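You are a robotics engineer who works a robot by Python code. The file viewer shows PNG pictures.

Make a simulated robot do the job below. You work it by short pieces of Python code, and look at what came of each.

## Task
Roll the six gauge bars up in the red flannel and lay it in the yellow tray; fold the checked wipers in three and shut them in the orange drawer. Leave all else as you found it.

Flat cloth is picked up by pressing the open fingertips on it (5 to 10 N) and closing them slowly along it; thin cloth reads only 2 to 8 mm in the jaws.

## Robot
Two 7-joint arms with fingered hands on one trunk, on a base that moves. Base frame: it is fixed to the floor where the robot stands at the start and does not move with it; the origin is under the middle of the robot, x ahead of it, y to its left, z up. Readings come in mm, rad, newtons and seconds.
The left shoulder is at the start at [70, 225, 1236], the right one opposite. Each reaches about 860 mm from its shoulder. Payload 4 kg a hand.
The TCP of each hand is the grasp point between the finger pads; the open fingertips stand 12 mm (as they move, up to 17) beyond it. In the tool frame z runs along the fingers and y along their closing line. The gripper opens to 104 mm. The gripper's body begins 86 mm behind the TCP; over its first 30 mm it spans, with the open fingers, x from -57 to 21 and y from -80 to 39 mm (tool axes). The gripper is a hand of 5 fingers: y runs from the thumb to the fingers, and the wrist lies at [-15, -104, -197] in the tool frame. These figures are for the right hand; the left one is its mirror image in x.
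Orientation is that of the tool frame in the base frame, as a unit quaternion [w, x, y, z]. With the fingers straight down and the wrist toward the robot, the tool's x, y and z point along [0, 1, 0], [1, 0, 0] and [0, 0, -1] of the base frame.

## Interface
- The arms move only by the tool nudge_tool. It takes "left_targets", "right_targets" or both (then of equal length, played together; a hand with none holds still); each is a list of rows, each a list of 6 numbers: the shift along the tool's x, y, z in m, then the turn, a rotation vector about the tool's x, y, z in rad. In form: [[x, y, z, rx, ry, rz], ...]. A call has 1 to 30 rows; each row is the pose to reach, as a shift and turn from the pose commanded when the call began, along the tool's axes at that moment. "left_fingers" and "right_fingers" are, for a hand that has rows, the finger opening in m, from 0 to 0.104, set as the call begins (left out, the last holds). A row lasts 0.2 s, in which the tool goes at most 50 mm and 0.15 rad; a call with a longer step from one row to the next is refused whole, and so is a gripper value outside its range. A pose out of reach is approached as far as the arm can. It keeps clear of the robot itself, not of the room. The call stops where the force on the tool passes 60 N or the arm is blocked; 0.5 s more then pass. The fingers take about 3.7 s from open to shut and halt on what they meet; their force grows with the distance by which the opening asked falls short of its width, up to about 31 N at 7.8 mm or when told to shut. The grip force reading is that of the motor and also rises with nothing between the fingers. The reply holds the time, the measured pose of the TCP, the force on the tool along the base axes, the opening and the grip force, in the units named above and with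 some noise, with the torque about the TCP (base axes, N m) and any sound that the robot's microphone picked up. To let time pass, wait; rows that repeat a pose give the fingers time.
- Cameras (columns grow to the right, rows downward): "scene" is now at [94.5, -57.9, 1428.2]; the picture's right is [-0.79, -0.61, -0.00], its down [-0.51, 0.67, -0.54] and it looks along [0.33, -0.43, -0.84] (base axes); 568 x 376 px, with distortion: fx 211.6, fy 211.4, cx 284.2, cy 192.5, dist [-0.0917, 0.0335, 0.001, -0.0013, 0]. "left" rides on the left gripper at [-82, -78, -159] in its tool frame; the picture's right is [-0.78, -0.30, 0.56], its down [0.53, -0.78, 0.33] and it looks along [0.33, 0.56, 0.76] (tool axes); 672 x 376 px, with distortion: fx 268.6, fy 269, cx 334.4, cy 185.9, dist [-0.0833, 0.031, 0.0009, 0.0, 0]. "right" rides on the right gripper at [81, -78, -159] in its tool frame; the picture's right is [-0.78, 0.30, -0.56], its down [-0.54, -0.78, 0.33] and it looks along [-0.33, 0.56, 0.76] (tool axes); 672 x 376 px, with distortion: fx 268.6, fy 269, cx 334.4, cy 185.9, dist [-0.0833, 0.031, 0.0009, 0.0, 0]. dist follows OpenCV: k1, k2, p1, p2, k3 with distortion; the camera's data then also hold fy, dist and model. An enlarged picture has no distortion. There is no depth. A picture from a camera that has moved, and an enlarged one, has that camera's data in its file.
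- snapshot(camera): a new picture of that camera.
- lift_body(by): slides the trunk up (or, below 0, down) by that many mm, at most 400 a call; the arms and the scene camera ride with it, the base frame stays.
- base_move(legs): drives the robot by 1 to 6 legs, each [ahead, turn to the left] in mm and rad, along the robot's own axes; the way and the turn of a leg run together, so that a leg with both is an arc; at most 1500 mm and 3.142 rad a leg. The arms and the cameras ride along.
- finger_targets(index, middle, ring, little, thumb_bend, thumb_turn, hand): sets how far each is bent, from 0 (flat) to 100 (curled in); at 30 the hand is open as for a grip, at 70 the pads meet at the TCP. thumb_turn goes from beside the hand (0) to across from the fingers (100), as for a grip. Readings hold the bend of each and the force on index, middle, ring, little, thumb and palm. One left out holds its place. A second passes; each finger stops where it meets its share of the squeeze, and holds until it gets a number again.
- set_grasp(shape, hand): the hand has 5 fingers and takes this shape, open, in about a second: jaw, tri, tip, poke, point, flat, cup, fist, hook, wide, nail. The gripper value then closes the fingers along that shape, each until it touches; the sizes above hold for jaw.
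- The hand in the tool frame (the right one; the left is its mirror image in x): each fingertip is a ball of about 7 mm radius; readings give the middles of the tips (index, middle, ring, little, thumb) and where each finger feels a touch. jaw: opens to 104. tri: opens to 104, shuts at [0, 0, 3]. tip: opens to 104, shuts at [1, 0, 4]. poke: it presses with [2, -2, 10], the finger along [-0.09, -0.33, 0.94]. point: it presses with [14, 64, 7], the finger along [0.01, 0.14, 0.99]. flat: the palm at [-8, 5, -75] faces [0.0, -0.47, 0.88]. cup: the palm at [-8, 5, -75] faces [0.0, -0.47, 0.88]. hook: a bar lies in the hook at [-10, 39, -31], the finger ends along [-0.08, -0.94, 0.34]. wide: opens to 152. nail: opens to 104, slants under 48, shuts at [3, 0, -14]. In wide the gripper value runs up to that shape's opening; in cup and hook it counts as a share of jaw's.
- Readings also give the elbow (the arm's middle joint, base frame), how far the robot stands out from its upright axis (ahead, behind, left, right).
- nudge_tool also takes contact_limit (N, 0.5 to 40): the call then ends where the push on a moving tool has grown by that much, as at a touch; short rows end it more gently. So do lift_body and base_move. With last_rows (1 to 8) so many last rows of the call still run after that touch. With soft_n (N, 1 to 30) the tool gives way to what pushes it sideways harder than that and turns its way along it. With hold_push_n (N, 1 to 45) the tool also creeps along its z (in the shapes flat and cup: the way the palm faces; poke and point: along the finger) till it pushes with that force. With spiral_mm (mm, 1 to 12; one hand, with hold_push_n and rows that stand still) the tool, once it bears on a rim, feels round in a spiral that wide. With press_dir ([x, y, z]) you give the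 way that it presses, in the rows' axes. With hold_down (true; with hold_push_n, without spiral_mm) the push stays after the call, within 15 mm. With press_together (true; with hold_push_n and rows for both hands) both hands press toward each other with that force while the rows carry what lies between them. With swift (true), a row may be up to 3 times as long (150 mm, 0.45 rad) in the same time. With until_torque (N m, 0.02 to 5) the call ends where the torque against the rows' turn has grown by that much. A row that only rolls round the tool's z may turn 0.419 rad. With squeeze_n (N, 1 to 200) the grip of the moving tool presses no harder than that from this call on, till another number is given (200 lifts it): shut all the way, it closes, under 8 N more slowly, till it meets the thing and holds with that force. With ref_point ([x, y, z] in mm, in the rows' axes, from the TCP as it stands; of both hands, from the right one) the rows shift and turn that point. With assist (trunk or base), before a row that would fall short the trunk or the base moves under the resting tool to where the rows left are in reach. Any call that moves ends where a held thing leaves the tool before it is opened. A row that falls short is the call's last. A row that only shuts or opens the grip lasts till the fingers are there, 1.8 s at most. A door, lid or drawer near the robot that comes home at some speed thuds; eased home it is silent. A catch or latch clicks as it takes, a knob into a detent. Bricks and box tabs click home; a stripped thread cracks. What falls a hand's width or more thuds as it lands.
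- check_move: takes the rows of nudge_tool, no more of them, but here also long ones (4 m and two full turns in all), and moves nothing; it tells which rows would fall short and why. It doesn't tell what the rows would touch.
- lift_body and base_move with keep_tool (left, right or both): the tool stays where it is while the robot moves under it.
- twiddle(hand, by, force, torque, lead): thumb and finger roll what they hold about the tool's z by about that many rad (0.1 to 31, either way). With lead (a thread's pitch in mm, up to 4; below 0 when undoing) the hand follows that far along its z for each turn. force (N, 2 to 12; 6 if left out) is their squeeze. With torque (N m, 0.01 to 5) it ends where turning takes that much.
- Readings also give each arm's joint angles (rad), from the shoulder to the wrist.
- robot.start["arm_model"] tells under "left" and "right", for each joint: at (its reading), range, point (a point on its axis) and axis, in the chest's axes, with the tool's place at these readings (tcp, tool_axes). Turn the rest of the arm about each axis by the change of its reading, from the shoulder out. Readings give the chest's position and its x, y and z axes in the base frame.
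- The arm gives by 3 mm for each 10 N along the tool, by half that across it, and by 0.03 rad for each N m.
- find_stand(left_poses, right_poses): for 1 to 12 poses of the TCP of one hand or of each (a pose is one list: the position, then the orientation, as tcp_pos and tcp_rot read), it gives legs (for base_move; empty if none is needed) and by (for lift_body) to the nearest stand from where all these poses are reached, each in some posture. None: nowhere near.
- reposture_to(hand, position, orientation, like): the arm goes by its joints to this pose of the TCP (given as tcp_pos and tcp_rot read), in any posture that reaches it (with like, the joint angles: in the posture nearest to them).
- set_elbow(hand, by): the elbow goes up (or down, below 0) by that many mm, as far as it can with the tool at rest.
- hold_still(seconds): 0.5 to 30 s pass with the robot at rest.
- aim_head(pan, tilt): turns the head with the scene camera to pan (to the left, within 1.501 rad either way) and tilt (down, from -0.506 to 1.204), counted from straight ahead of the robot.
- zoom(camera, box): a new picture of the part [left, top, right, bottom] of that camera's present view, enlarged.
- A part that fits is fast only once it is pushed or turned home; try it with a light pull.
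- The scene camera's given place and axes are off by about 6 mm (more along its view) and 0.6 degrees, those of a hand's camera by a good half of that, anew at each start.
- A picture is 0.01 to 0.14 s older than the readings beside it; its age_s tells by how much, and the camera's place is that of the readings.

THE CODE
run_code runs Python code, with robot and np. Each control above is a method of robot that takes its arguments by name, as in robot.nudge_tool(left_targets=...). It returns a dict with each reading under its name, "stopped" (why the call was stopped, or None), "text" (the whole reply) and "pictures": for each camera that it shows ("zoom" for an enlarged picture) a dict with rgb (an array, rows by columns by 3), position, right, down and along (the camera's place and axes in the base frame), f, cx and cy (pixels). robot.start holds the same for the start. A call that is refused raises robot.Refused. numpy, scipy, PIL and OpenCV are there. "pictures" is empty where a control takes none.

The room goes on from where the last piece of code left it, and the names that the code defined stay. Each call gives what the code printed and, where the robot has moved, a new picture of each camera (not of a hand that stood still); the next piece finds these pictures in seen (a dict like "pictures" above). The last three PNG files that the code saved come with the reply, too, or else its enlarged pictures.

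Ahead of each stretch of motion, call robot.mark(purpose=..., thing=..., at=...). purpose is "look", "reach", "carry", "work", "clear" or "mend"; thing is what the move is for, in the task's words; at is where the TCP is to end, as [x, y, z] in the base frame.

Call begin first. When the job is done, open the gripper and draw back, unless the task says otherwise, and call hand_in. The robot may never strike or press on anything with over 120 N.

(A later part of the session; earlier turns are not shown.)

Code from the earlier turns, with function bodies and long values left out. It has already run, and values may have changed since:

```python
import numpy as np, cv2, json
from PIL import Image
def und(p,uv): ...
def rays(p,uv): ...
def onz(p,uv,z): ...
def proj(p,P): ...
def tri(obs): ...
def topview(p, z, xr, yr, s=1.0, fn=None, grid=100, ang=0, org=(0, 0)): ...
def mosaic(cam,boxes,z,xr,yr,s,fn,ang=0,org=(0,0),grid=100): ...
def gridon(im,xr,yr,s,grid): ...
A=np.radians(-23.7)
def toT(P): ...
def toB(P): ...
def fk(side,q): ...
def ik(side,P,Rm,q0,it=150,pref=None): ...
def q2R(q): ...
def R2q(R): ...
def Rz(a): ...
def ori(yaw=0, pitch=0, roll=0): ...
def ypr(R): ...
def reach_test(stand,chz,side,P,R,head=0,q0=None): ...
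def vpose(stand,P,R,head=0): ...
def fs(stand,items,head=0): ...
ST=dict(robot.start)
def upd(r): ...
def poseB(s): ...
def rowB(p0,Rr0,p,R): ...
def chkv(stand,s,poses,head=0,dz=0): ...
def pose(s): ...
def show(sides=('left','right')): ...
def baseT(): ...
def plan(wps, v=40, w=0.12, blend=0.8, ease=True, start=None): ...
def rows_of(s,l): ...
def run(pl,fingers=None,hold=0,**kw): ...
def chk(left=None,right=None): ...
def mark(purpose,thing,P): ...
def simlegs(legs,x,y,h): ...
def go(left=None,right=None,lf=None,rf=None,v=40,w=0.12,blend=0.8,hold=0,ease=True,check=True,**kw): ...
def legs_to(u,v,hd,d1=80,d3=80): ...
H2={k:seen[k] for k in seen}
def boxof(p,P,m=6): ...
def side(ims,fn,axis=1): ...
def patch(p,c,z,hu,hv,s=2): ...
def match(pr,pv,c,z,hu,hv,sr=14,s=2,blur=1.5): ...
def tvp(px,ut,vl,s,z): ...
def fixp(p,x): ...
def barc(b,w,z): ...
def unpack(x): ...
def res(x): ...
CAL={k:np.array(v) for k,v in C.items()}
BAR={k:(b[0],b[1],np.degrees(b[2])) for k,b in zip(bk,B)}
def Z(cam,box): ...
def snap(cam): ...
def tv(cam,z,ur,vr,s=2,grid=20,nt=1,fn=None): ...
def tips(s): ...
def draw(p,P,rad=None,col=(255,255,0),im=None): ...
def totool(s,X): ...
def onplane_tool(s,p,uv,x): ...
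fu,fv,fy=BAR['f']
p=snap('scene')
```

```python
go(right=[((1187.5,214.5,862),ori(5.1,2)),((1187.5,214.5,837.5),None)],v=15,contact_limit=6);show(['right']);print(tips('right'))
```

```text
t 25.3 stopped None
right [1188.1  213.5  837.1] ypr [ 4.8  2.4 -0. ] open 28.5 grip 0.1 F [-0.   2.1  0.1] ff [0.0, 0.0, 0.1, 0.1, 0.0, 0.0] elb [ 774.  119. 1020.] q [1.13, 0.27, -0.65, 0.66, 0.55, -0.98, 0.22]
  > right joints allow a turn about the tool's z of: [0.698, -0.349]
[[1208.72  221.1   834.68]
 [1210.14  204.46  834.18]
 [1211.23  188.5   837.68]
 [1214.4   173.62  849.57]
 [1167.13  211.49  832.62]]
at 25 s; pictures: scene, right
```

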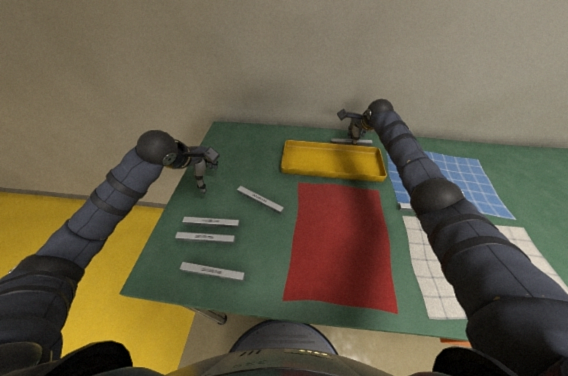

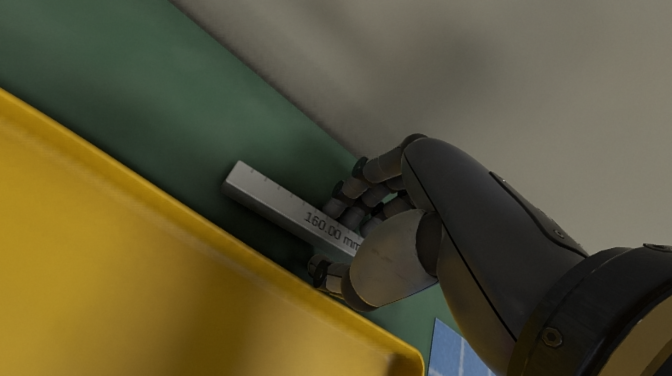

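```python
def grip(n=1,hold_rows=1,**f):
    kw={k:v for k,v in f.items() if k not in('left','right')};a={}
    for s in('left','right'):
        if s in f: a[s+'_targets']=[[0,0,0,0,0,0]]*n;a[s+'_fingers']=f[s]/1000
    return upd(robot.nudge_tool(**a,**kw))
grip(right=0,squeeze_n=20);show(['right']);print(tips('right'))
if 12<ST['right_opening']<21:
    mark('carry','gauge bar to the other bars',(903,492,837))
    go(right=[((1187.5,214,862),None),((1170,222,892),None)],v=20,hold=1);show(['right'])
```

```text
t 26.8 stopped None
right [1188.1  213.9  837.4] ypr [ 4.9  2.4 -0. ] open 10.1 grip 20.2 F [0.2 1.2 0. ] ff [11.4, 5.2, 2.3, 0.0, 18.5, 0.0] elb [ 774.  119. 1020.] q [1.13, 0.27, -0.64, 0.66, 0.55, -0.98, 0.22]
  > right joints allow a turn about the tool's z of: [0.698, -0.349]
[[1201.94  219.9   833.49]
 [1202.37  204.28  833.46]
 [1202.13  187.9   836.7 ]
 [1200.13  171.08  849.37]
 [1174.4   215.24  833.83]]
at 27 s; pictures: scene, right
```

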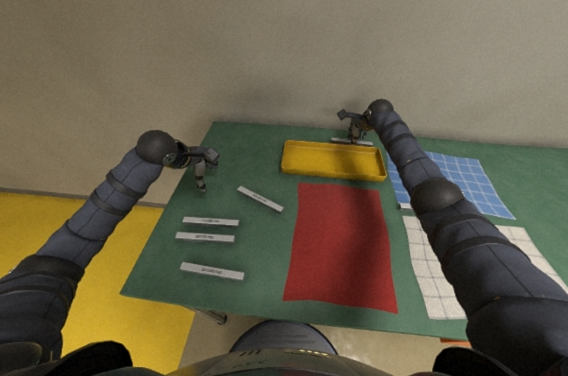

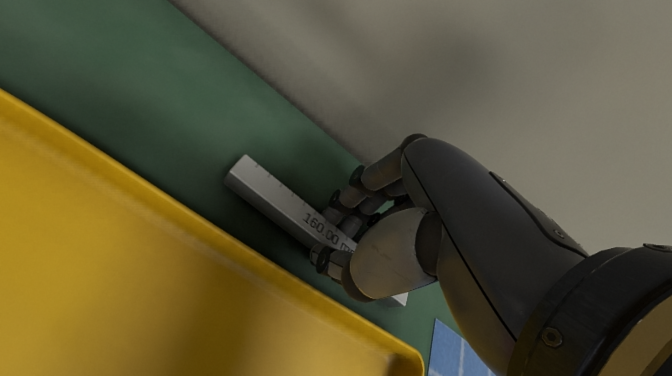

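```python
a=Z('right',[200,130,440,330]);Image.fromarray(draw(a,tips('right'),7)).save('b.png')
side([tv('scene',840,(1100,1230),(90,330),3),tv('right',840,(1100,1230),(90,330),3)],'a.png')
```

```text
at 27 s; pictures: b.png, a.png
```

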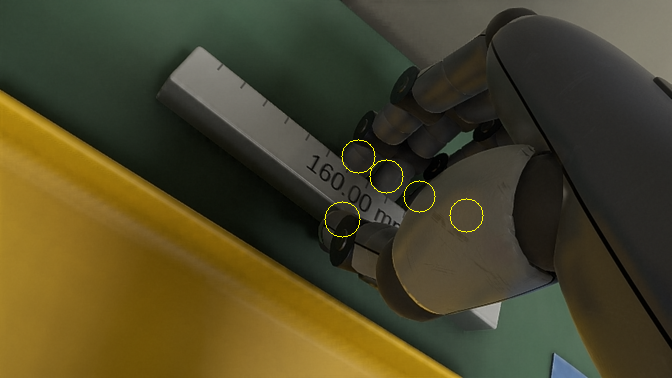

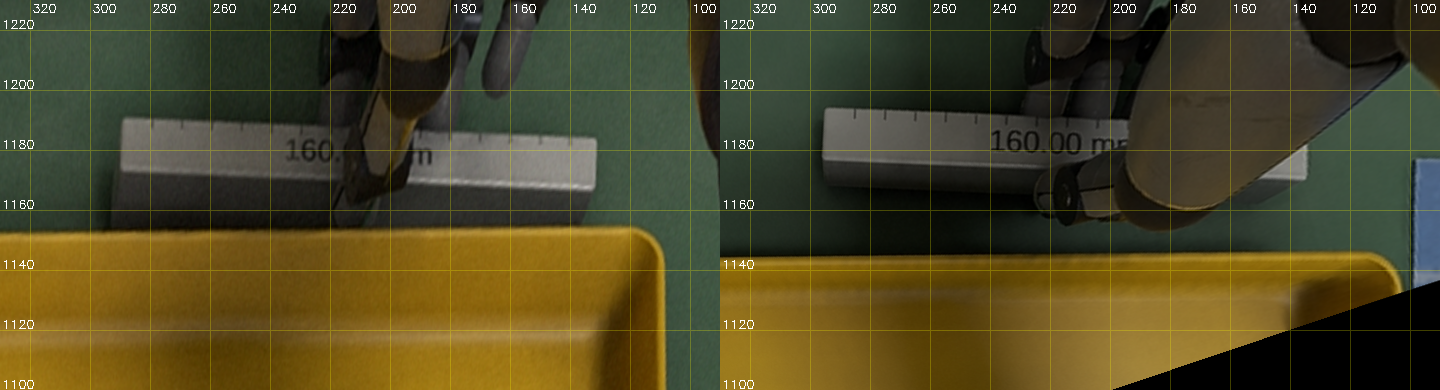

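```python
G1={'scene':snap('scene'),'right':snap('right'),'st':dict(ST)}
mark('carry','gauge bar to the other bars',(903,492,837))
go(right=[((1188.5,214,865),None),((1165,225,895),None)],v=20,hold=2);show(['right'])
a=Z('right',[200,130,440,330]);Image.fromarray(draw(a,tips('right'),7)).save('b.png')
c=Z('scene',boxof(snap('scene'),[(1165,310,890),(1165,130,890),(1165,220,960),(1165,220,850)],3));Image.fromarray(draw(c,tips('right'),7)).save('a.png')
```

```text
t 28.4 stopped None
right [1165.2  224.9  894.8] ypr [ 4.8  2.4 -0. ] open 9.8 grip 19.7 F [ 0.7 -0.3 -2.6] ff [11.7, 5.1, 2.7, 0.1, 19.5, 0.0] elb [ 770.   94. 1020.] q [1.13, 0.35, -0.67, 0.94, 0.56, -1.18, 0.34]
  > right joints allow a turn about the tool's z of: [1.047, -0.698]
at 28 s; pictures: scene, right, b.png, a.png
```

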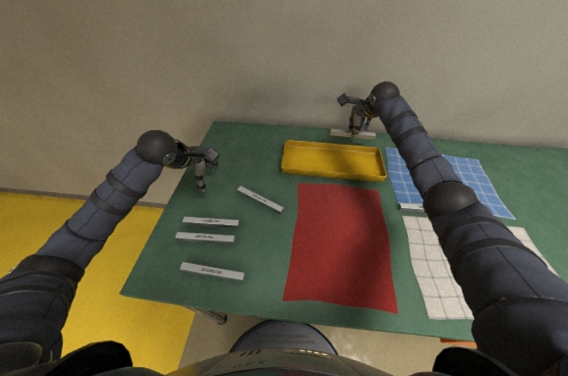

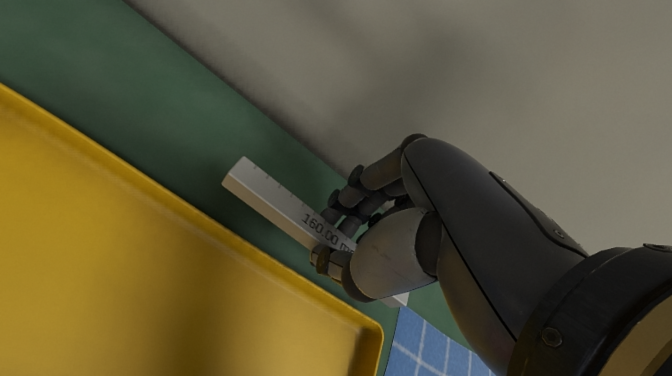

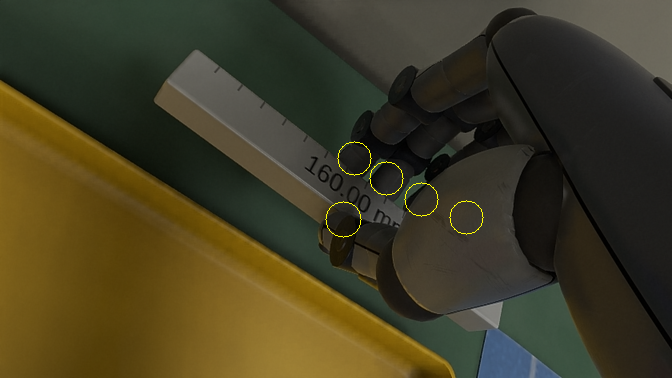

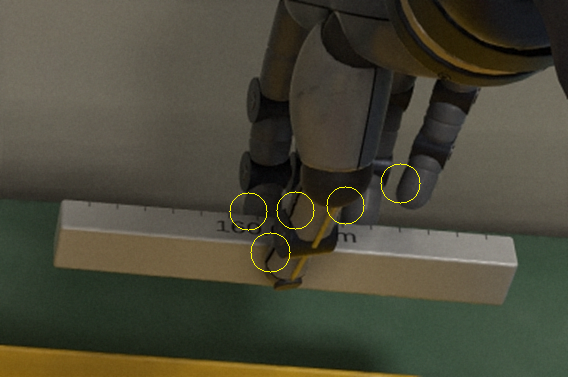

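```python
G2={'a':a,'c':c,'st':dict(ST)}
du,dv,dy=BAR['d'];nd=np.array([np.cos(np.radians(dy)),np.sin(np.radians(dy)),0]);D=np.array([du,dv+2,0])
Pf=D+43*nd
go(right=[((1010,380,900),ori(-8,1)),((Pf[0],Pf[1],890),ori(dy+7.3,2)),((Pf[0],Pf[1],868),None)],left=[((840,790,900),ori(-8)),((820,810,900),ori(-10)),(None,None)]);show()
side([tv('scene',840,(740,940),(380,620),3),tv('right',840,(740,940),(380,620),3)],'a.png')
```

```text
t 31.5 stopped None
left [819.6 810.6 900.1] ypr [-9.7  0.1 -0.1] open 78.4 grip 0.1 F [ 1.4  1.  -1. ] ff [0.0, 0.0, 0.0, 0.0, 0.0, 0.0] elb [ 422.  924. 1047.] q [0.24, 1.27, -0.18, 1.98, 1.22, -1.11, 0.18]
right [905.4 494.1 869. ] ypr [-16.8   2.2   0. ] open 9.8 grip 19.9 F [-0.2 -0.2 -1.5] ff [10.8, 5.6, 3.2, 0.0, 19.6, 0.0] elb [ 774.  204. 1021.] q [1.19, 0.03, -1.38, 1.55, 0.5, -1.87, 1.7]
  > left joints allow a turn about the tool's z of: [3.142, -2.618]
  > right joints allow a turn about the tool's z of: [1.396, -3.316]
at 31 s; pictures: scene, right, left, a.png
```

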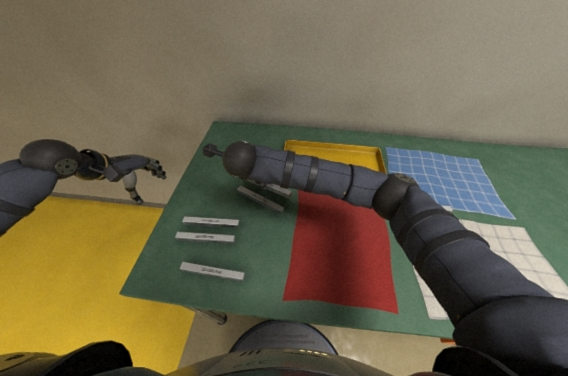

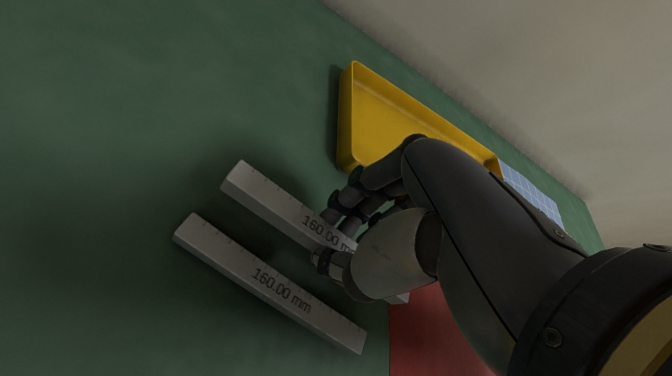

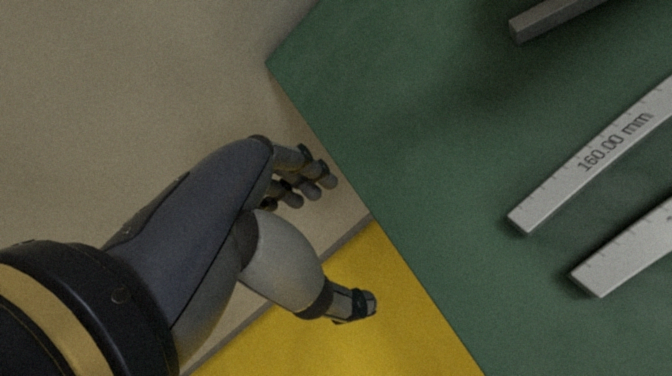

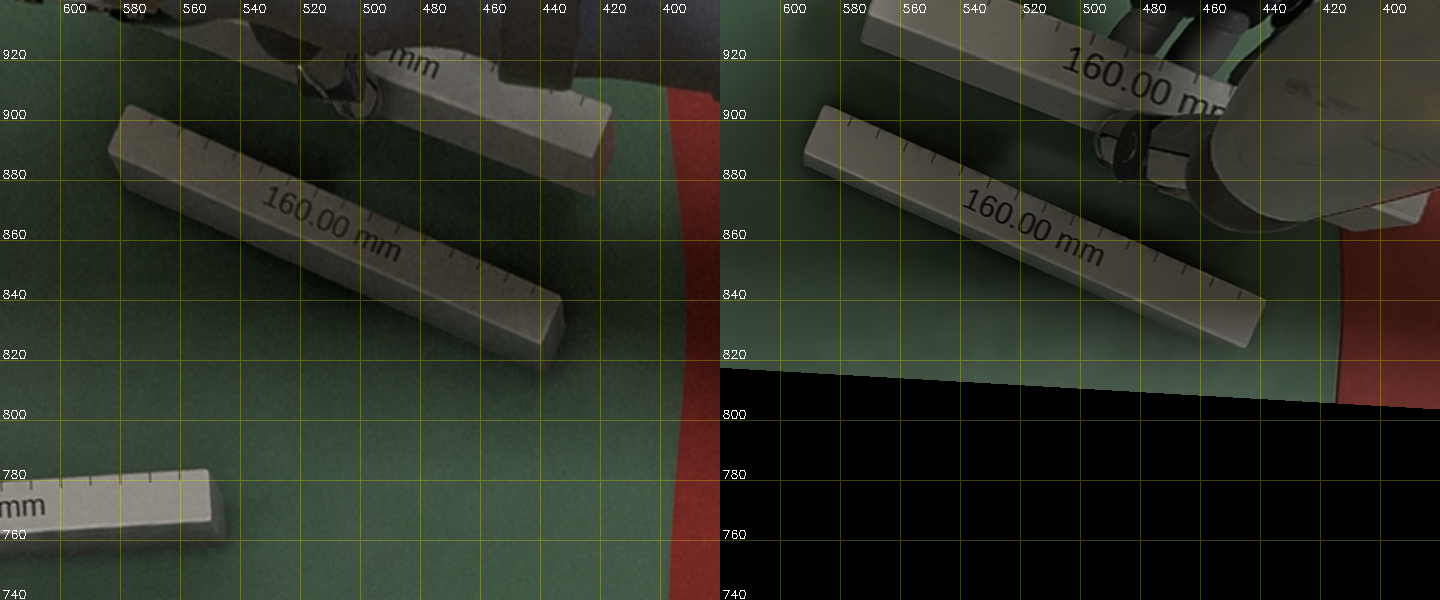

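```python
go(right=[((905,495.5,848),ori(-19,2)),((905,495.5,828),None)],v=[12,4],contact_limit=6,hold=0);show(['right']);print(tips('right'))
```

```text
t 33.8 stopped stopped in row 7 (right hand): the force on the tool changed by as much as was asked; the commanded pose now lies on the row's line, as far along as the tool got
right [904.5 495.6 837.5] ypr [-18.6   2.   -0. ] open 9.8 grip 19.6 F [ 0.1  0.3 -0.6] ff [11.3, 5.6, 3.0, 0.0, 19.9, 0.1] elb [ 767.  208. 1005.] q [1.14, 0.02, -1.4, 1.5, 0.45, -1.84, 1.73]
  > right joints allow a turn about the tool's z of: [1.222, -3.316]
  > stopped in row 7 (right hand): the force on the tool changed by as much as was asked; the commanded pose now lies on the row's line, as far along as the tool got
[[918.47 497.18 834.14]
 [913.   481.19 833.64]
 [906.86 466.27 838.11]
 [897.99 452.16 849.68]
 [890.26 500.87 833.97]]
at 34 s; pictures: scene, right
```

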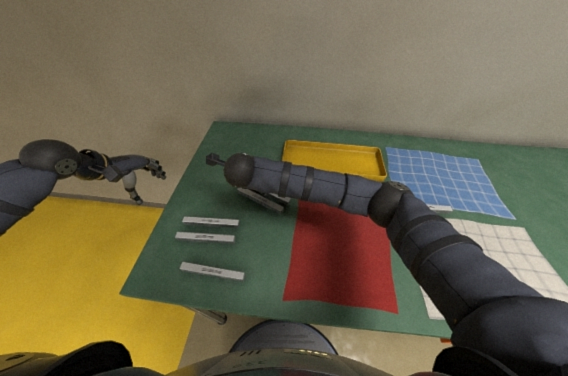

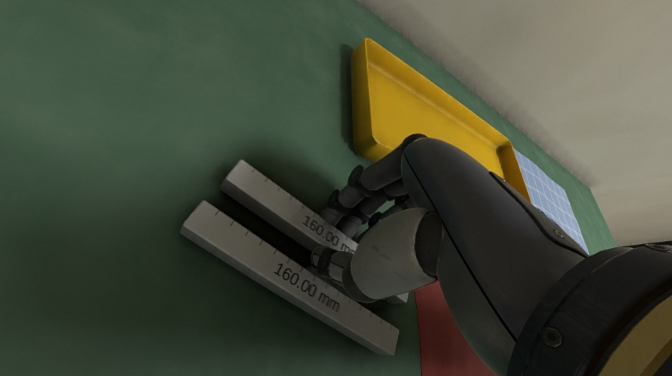

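```python
mark('clear','gauge bar',(905,495,880))
grip(right=22);show(['right'])
eu,ev,ey=BAR['e']
mark('reach','gauge bar between the wipers',(eu,ev+3,839))
go(right=[((904.5,495.6,885),None),((890,250,900),ori(0,2)),((eu,ev+3,890),ori(ey+5,4)),((eu,ev+3,872),None)],v=[25,45,45,20]);show(['right'])
side([tv('scene',840,(840,970),(-110,130),3),tv('right',840,(840,970),(-110,130),3)],'a.png')
tv('scene',840,(740,980),(380,620),3,fn='b.png');print(tips('right'))
```

```text
t 34.9 stopped None
right [904.8 495.5 837.6] ypr [-18.6   2.   -0.1] open 20.7 grip 0.0 F [0.4 0.1 0.2] ff [0.0, 0.0, 0.0, 0.0, 0.5, 0.1] elb [ 767.  208. 1005.] q [1.14, 0.02, -1.4, 1.5, 0.45, -1.84, 1.73]
  > right joints allow a turn about the tool's z of: [1.222, -3.316]
t 38.4 stopped None
right [892.4   9.6 870.4] ypr [7.  3.6 0.2] open 21.1 grip 0.2 F [-0.2 -0.2  0.2] ff [0.0, 0.1, 0.1, 0.1, 0.1, 0.1] elb [ 517. -167. 1140.] q [1.13, 1.61, -1.4, 2.05, 1.0, -0.71, 0.71]
  > right joints allow a turn about the tool's z of: [2.443, -3.316]
[[909.72  18.1  867.25]
 [911.57   0.6  867.37]
 [913.97 -15.14 871.25]
 [916.43 -30.2  884.16]
 [874.12   6.86 866.24]]
at 38 s; pictures: scene, right, a.png, b.png
```

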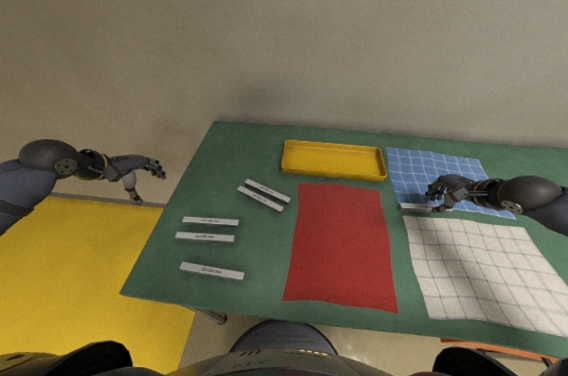

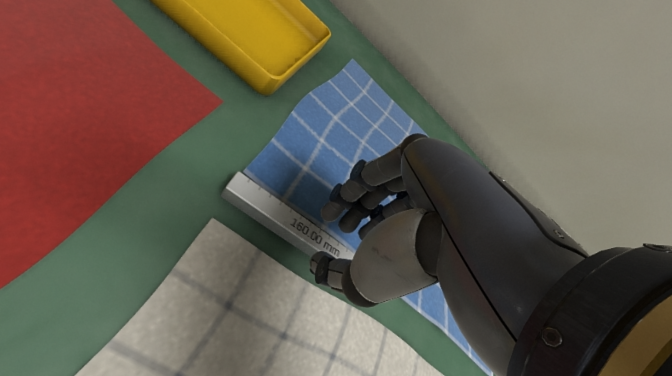

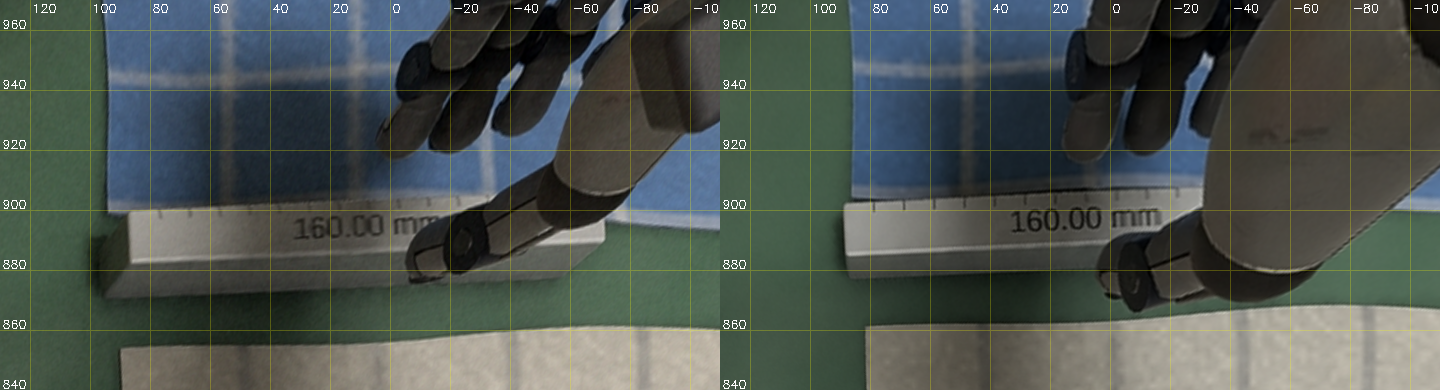

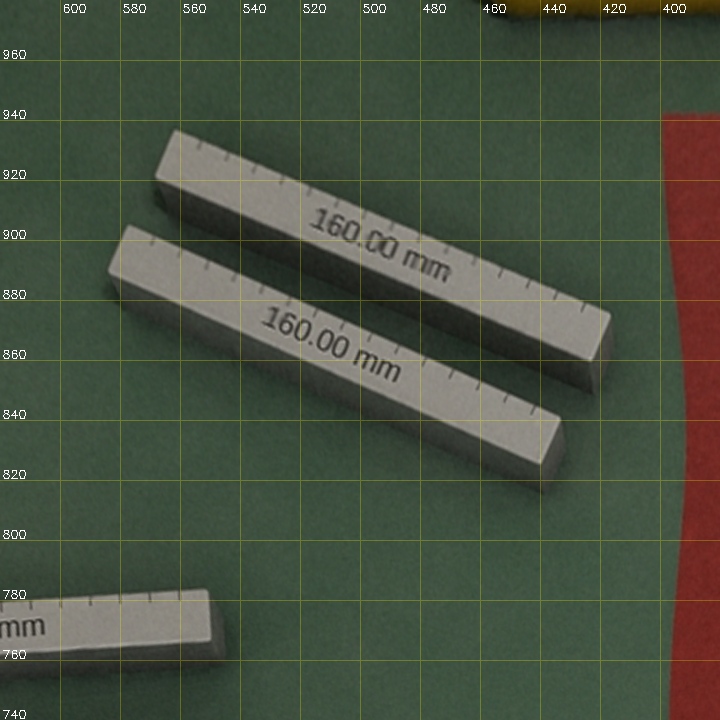

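```python
go(right=[((902.5,9.5,860),ori(8,3)),((902.5,9.5,839),None)],rf=27,v=15,contact_limit=6);show(['right'])
if not ST['stopped']:
    grip(right=0,squeeze_n=20);show(['right'])
    if 6<ST['right_opening']<20:
        mark('carry','gauge bar to the other bars',(835,527,838))
        go(right=[((902,10,880),None)],v=20,hold=0);show(['right'])
```

```text
t 40.1 stopped None
right [903.1   9.8 838.9] ypr [ 8.   3.5 -0.2] open 25.0 grip 0.2 F [0.  0.9 0.5] ff [0.1, 0.0, 0.0, 0.0, 0.1, 0.0] elb [ 533. -165. 1130.] q [1.08, 1.55, -1.43, 1.98, 0.93, -0.65, 0.73]
  > right joints allow a turn about the tool's z of: [2.443, -0.175]
t 41.6 stopped None
right [903.1   9.8 838.7] ypr [ 8.1  3.5 -0.2] open 11.7 grip 20.3 F [-0.   0.8  0.6] ff [11.0, 4.2, 2.9, 0.0, 18.2, 0.0] elb [ 533. -165. 1130.] q [1.08, 1.55, -1.43, 1.98, 0.93, -0.65, 0.73]
  > right joints allow a turn about the tool's z of: [2.443, -0.175]
t 42.9 stopped None
right [902.5   9.9 880.1] ypr [ 8.1  3.5 -0.2] open 10.9 grip 20.0 F [ 0.7  0.7 -2.5] ff [10.7, 4.2, 3.1, 0.0, 18.1, 0.0] elb [ 523. -167. 1138.] q [1.13, 1.58, -1.36, 2.03, 1.06, -0.74, 0.65]
  > right joints allow a turn about the tool's z of: [2.443, -3.316]
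at 43 s; pictures: scene, right
```

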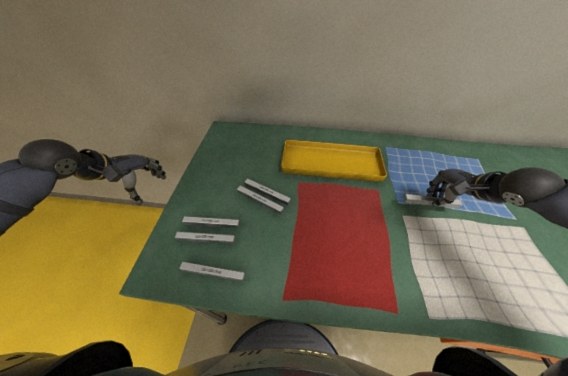

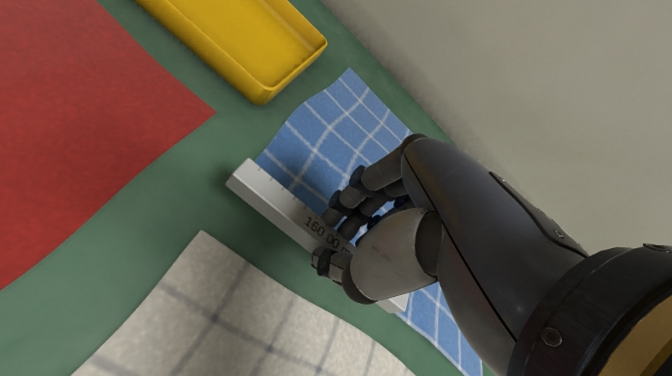

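```python
tv('right',881.4,(840,970),(-110,130),3,fn='a.png')
chk(right=[((860,250,890),ori(0,3)),((827,531,885),ori(-15,3)),((827,531,838),None)])
```

```text
chk: every row is in reach
at 43 s; pictures: scene, a.png
```

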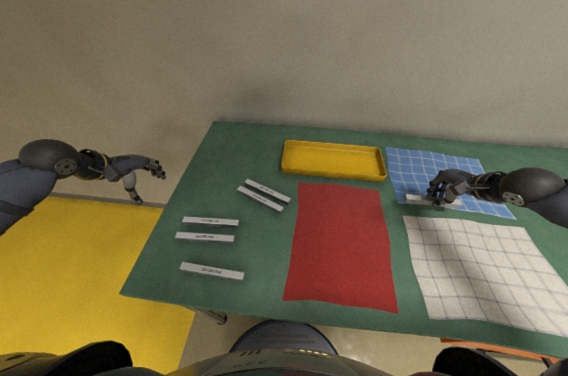

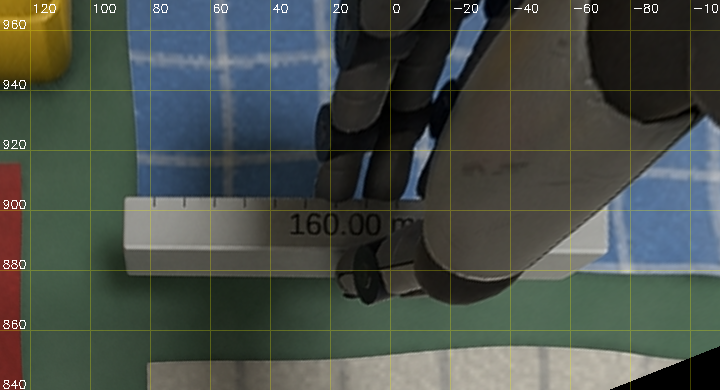

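```python
go(right=[((870,250,890),ori(0,3)),((829,532.5,888),ori(-15.6,3.5)),((829,532.5,862),None)],v=[45,45,20]);show(['right'])
tv('right',840,(740,940),(380,620),3,fn='a.png')
```

```text
t 46.3 stopped None
right [828.2 532.8 863.4] ypr [-15.6   3.2   0. ] open 10.9 grip 19.9 F [ 0.2  1.  -2.4] ff [11.3, 3.7, 3.8, 0.1, 19.1, 0.0] elb [ 782.  247. 1076.] q [1.38, -0.09, -1.66, 1.64, 0.77, -1.87, 2.05]
  > right joints allow a turn about the tool's z of: [1.047, -3.84]
at 46 s; pictures: scene, right, a.png
```

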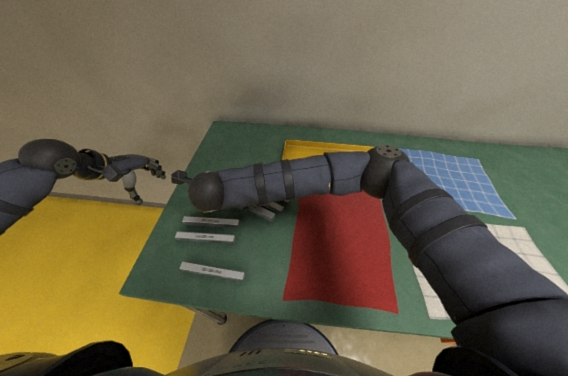

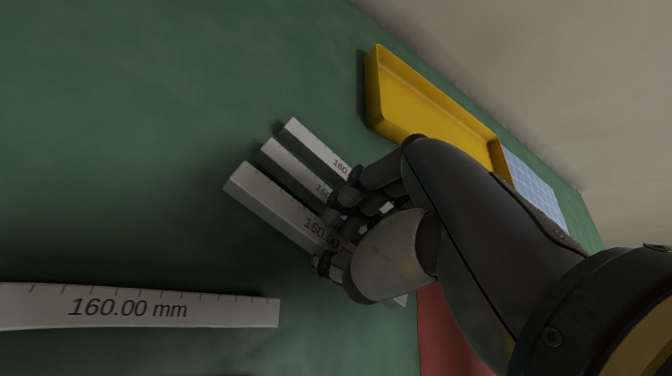

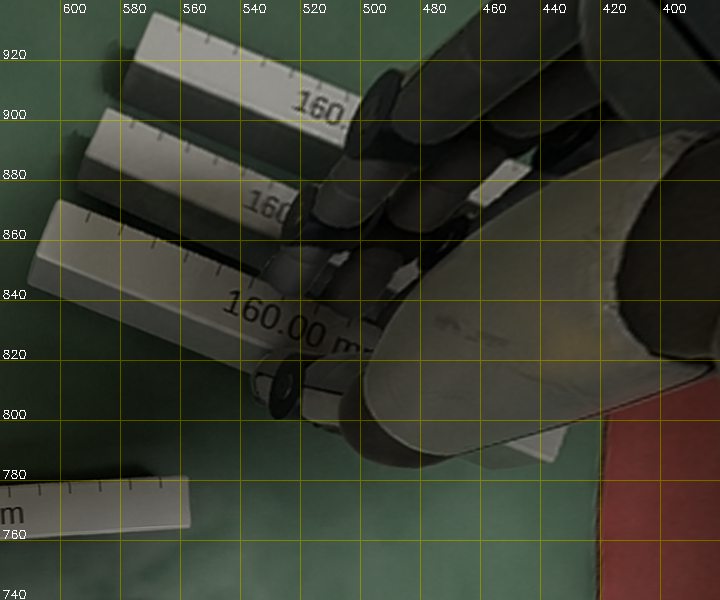

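```python
go(right=[((829.5,532.2,848),None),((829.5,532.2,830),None)],v=[12,4],contact_limit=6);show(['right'])
if ST['stopped'] and pose('right')[0][2]<841:
    grip(right=21)
    mark('reach','three gauge bars',(863,515,836))
    go(right=[((829.5,532.2,868),None),((860,517,876),ori(-20,0))],v=20);show(['right'])
    r=upd(robot.set_grasp(shape='wide',hand='right'));show(['right']);print(ST['right_fingertips'])
    side([tv('scene',840,(740,960),(380,620),3),tv('right',840,(740,960),(380,620),3)],'a.png')
```

```text
t 48.2 stopped stopped in row 6 (right hand): the force on the tool changed by as much as was asked; the commanded pose now lies on the row's line, as far along as the tool got
right [830.3 532.3 839. ] ypr [-15.6   3.2   0.1] open 10.9 grip 20.0 F [ 1.3  0.7 -1.4] ff [10.9, 3.5, 4.3, 0.1, 18.6, 0.0] elb [ 779.  246. 1062.] q [1.34, -0.09, -1.69, 1.61, 0.73, -1.84, 2.06]
  > right joints allow a turn about the tool's z of: [1.047, -1.745]
  > stopped in row 6 (right hand): the force on the tool changed by as much as was asked; the commanded pose now lies on the row's line, as far along as the tool got
t 51.1 stopped None
right [859.3 516.6 876.5] ypr [-20.1   0.1  -0. ] open 20.3 grip 0.0 F [-0.7  0.3  0.1] ff [0.0, 0.1, 0.0, 0.0, 0.1, 0.1] elb [ 787.  230. 1078.] q [1.38, -0.04, -1.58, 1.58, 0.8, -1.87, 2.0]
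  > right joints allow a turn about the tool's z of: [1.222, -3.665]
t 52.0 stopped None
right [859.8 516.7 875.8] ypr [-20.1   0.1  -0. ] open 147.0 grip 0.0 F [-0.1 -0.5  0.2] ff [0.0, 0.1, 0.0, 0.0, 0.1, 0.0] elb [ 787.  230. 1078.] q [1.38, -0.04, -1.58, 1.58, 0.8, -1.87, 2.0]
[[6.0, 80.7, -13.2], [-11.2, 81.9, -11.5], [-26.9, 80.4, -13.9], [-46.8, 71.1, -30.6], [-1.1, -81.5, -11.9]]
at 52 s; pictures: scene, right, a.png
```

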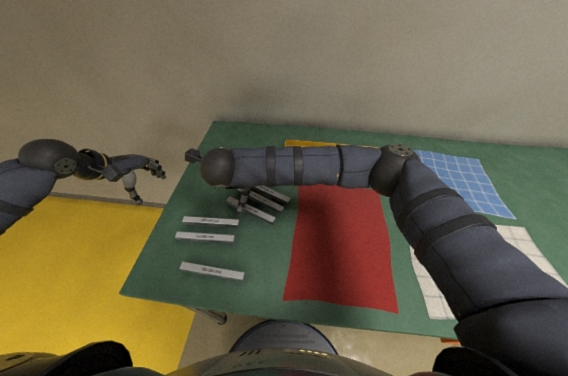

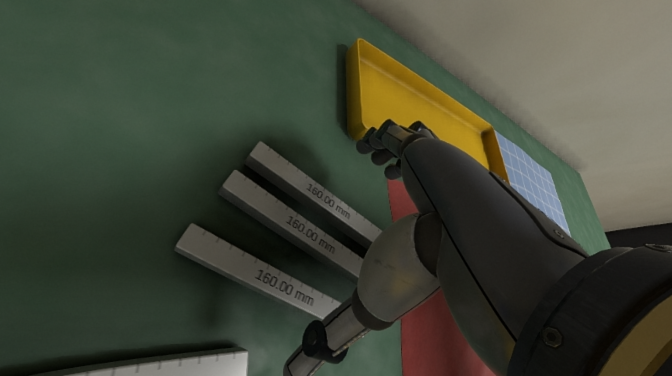

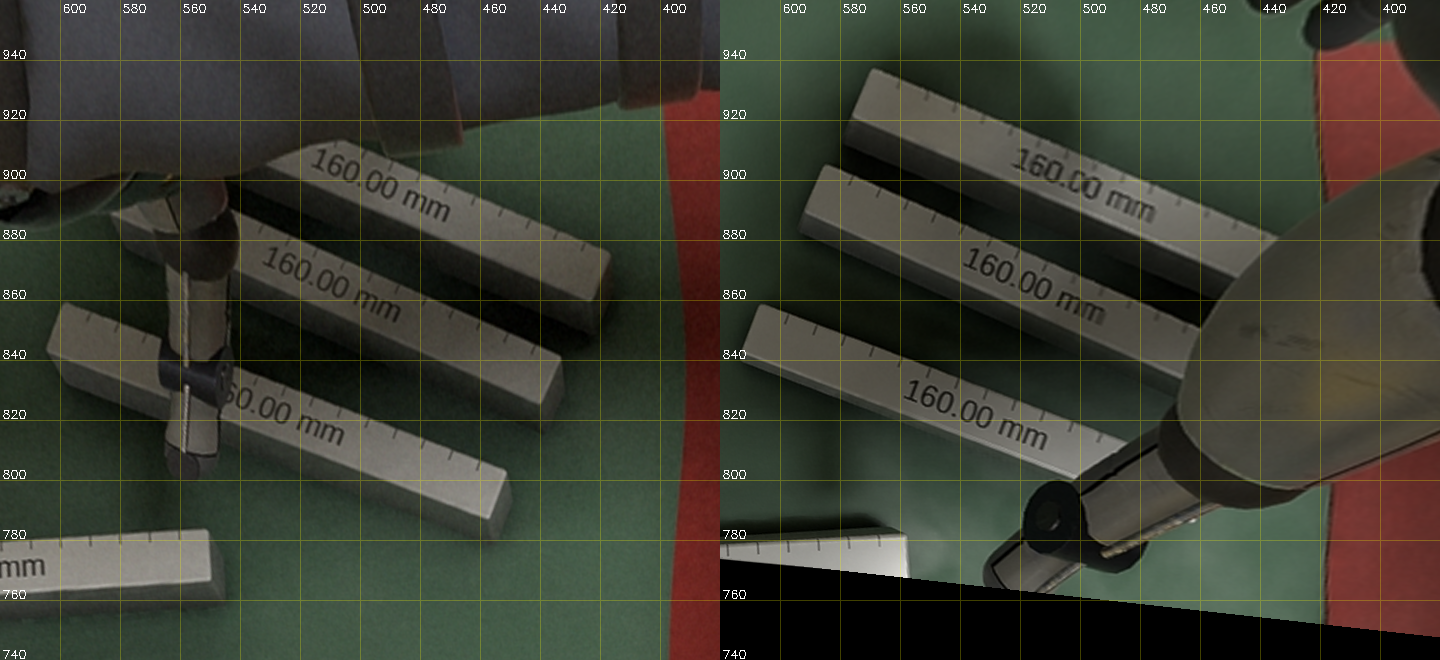

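```python
go(right=[((864,514.5,866),ori(-19,0))],rf=118,v=10,hold=3);print(ST['right_fingertips'],ST['right_opening'])
go(right=[((864,514.5,845),None),((864,514.5,835),None)],v=[12,5],contact_limit=6);show(['right']);print(tips('right'))
```

```text
[[6.5, 64.2, -0.8], [-10.9, 64.7, 0.2], [-26.4, 66.5, -2.9], [-43.5, 64.1, -24.3], [0.4, -65.3, -1.8]] 117.0
t 55.4 stopped None
right [864.3 514.7 834.2] ypr [-19.1   0.1  -0. ] open 117.0 grip 0.1 F [ 0.  -0.1  0.1] ff [0.0, 0.0, 0.1, 0.0, 0.0, 0.0] elb [ 783.  226. 1060.] q [1.33, -0.03, -1.65, 1.54, 0.75, -1.78, 2.0]
  > right joints allow a turn about the tool's z of: [1.222, -3.491]
[[928.34 498.87 835.72]
 [923.28 482.73 834.33]
 [918.48 467.99 837.24]
 [910.58 452.65 858.65]
 [802.02 537.16 835.88]]
at 55 s; pictures: scene, right
```

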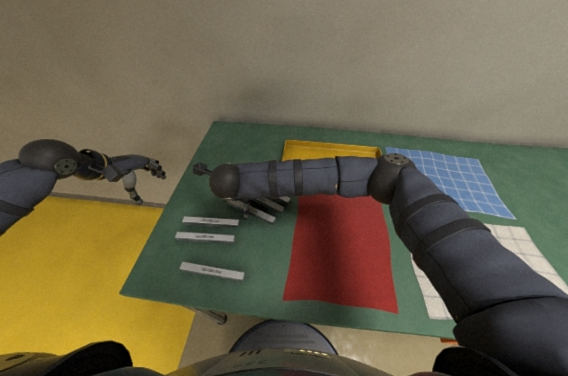

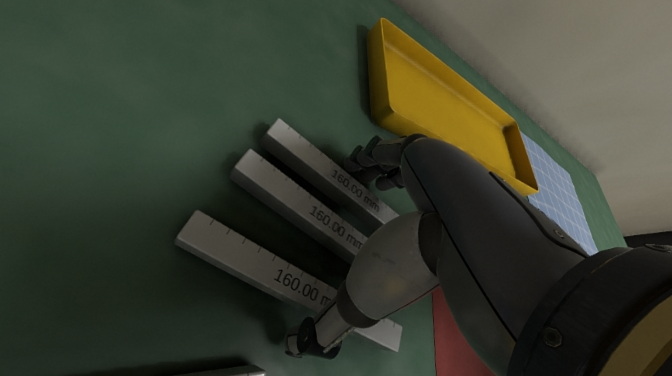

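```python
go(right=[((864.3,514.7,836),None)],rf=0,hold=14,squeeze_n=30);show(['right']);print(tips('right'))
side([tv('scene',840,(740,960),(380,620),3),tv('right',840,(740,960),(380,620),3)],'a.png')
```

```text
t 63.7 stopped None
right [864.5 514.3 835.3] ypr [-19.1   0.1  -0. ] open 41.0 grip 30.1 F [-0.  -0.4 -3.6] ff [7.9, 17.8, 3.6, 0.1, 29.0, 0.1] elb [ 783.  226. 1061.] q [1.33, -0.03, -1.65, 1.55, 0.75, -1.78, 2.0]
  > right joints allow a turn about the tool's z of: [1.222, -3.491]
[[895.9  508.84 831.35]
 [888.9  494.13 831.16]
 [883.29 477.98 835.08]
 [889.   460.02 847.41]
 [834.07 524.67 832.94]]
at 64 s; pictures: scene, right, a.png
```

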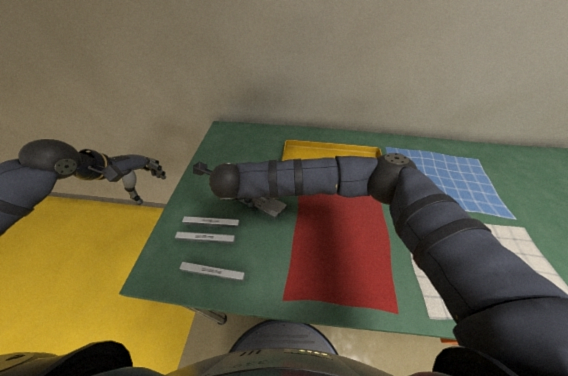

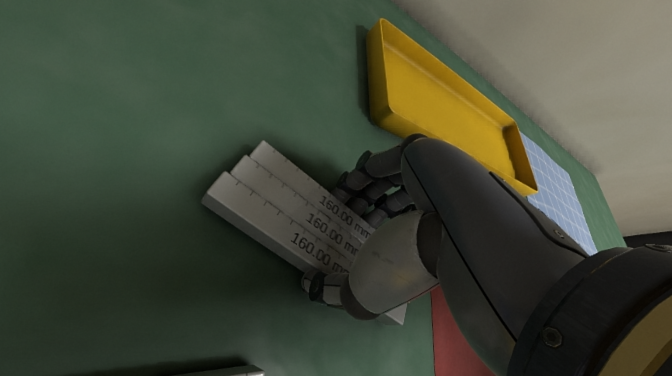

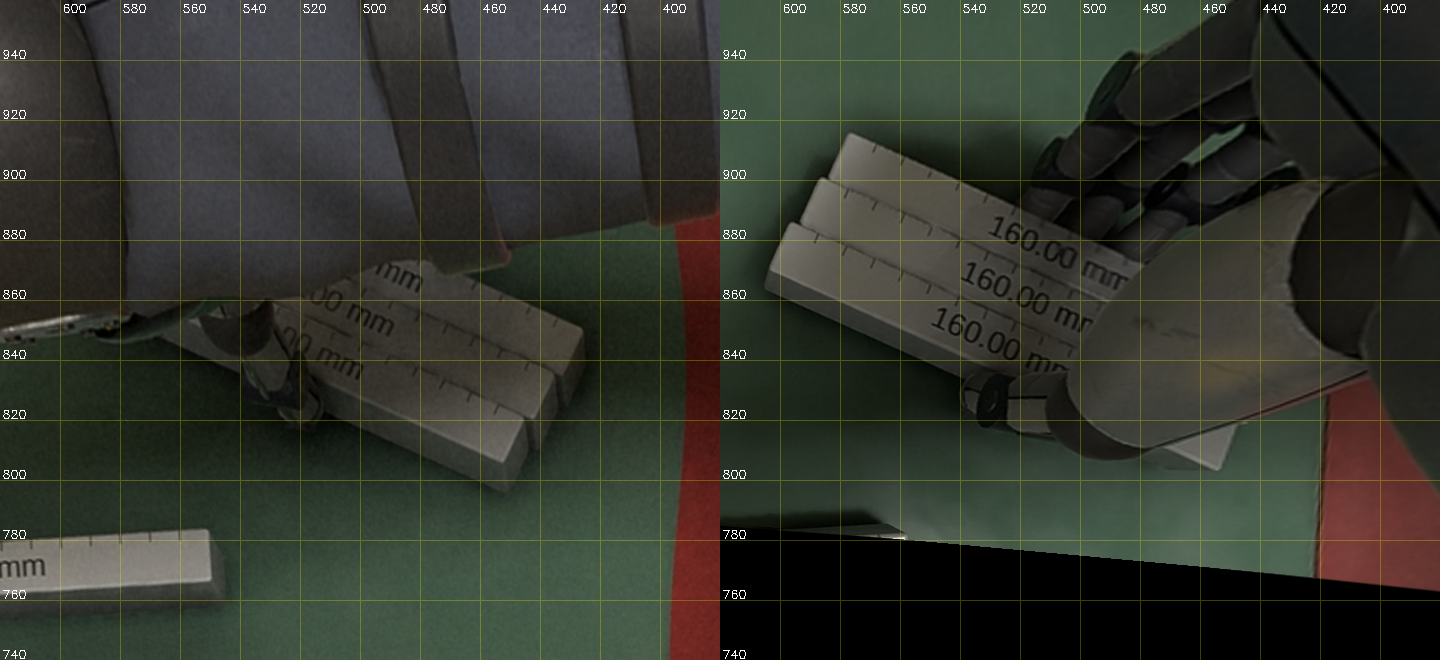

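```python
mark('carry','three gauge bars onto the red flannel',(833,272,838))
go(right=[((864.5,514.3,862),None)],v=10,hold=2);show(['right'])
im=gridon(topview(fixp(H2['scene'],CAL['scene']),825,(570,1000),(100,440),2,None,0,A),(570,1000),(100,440),2,20)
side([im,tv('scene',825,(570,1000),(100,440),2)],'a.png')
```

```text
t 66.1 stopped None
right [863.7 514.3 862. ] ypr [-19.1   0.1  -0. ] open 40.6 grip 29.8 F [ 0.5  0.1 -5.5] ff [7.3, 18.1, 3.1, 0.0, 28.4, 0.0] elb [ 787.  225. 1072.] q [1.36, -0.02, -1.61, 1.57, 0.78, -1.83, 1.98]
  > right joints allow a turn about the tool's z of: [1.222, -3.665]
at 67 s; pictures: scene, right, a.png
```

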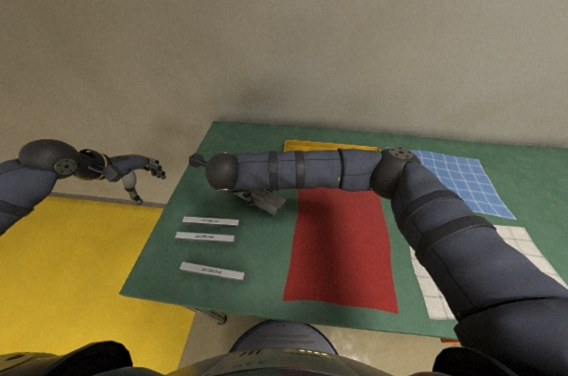

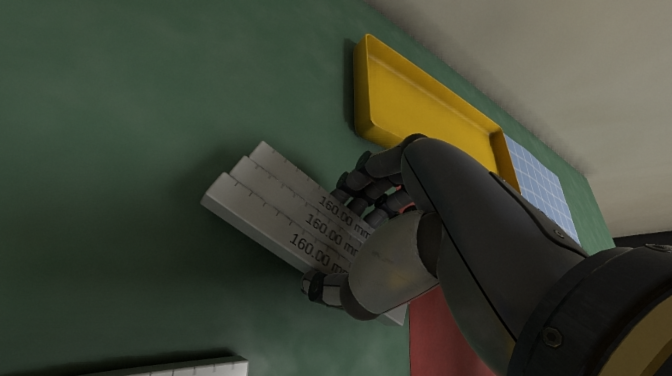

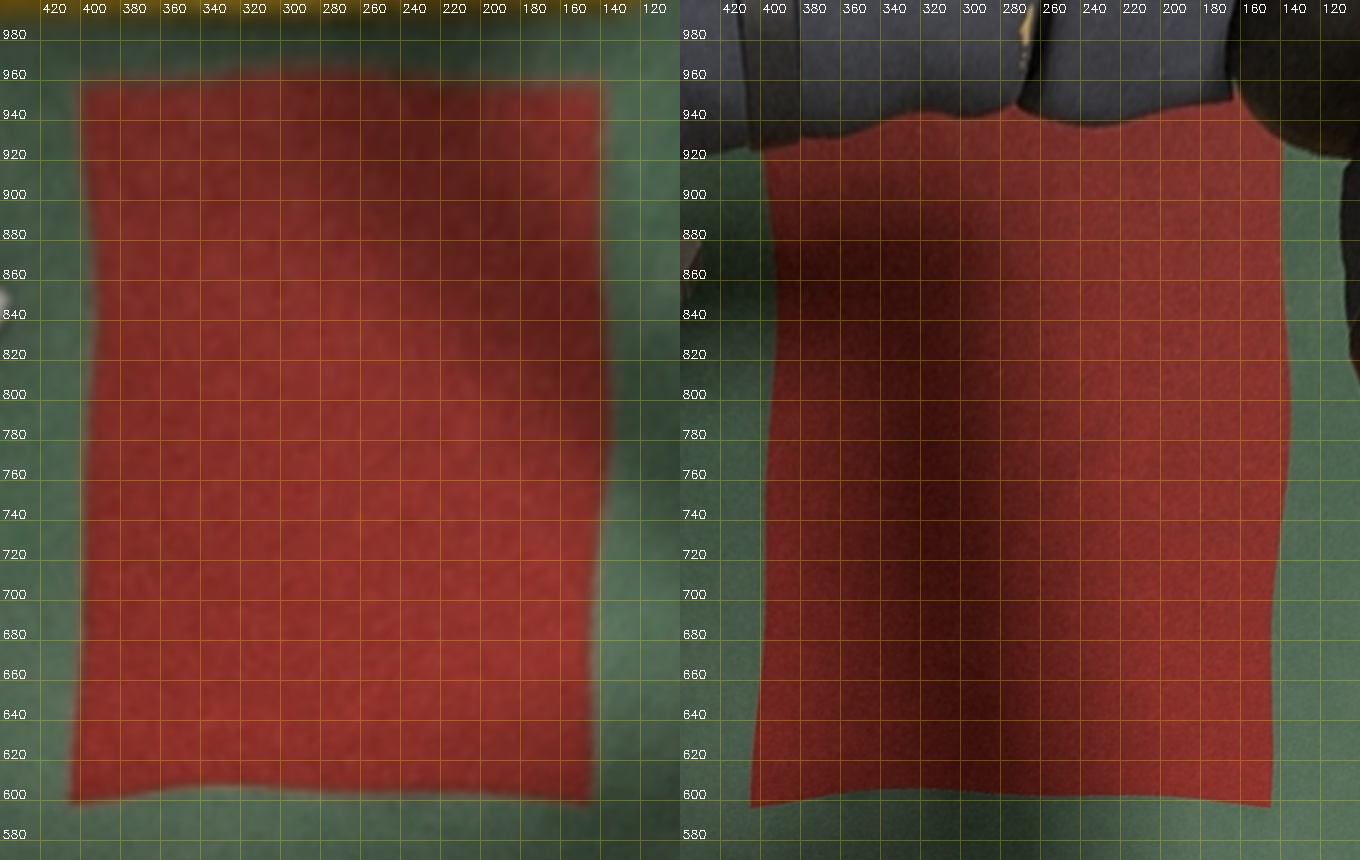

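```python
go(right=[((845,400,872),ori(-6,0)),((821,272,866),ori(6,0)),((821,272,852),None)],v=[30,30,12]);show(['right'])
side([tv('scene',857,(700,1000),(100,440),2),tv('right',857,(700,1000),(100,440),2)],'a.png')
```

```text
t 71.3 stopped None
right [822.4 271.4 850.7] ypr [ 6.1 -0.1  0.4] open 40.6 grip 29.6 F [ 1.   0.9 -4.6] ff [7.4, 17.5, 3.3, 0.0, 28.1, 0.0] elb [ 711.  -62. 1097.] q [1.39, 0.91, -1.74, 2.37, 0.61, -1.41, 1.6]
  > right joints allow a turn about the tool's z of: [1.396, -4.363]
at 72 s; pictures: scene, right, a.png
```

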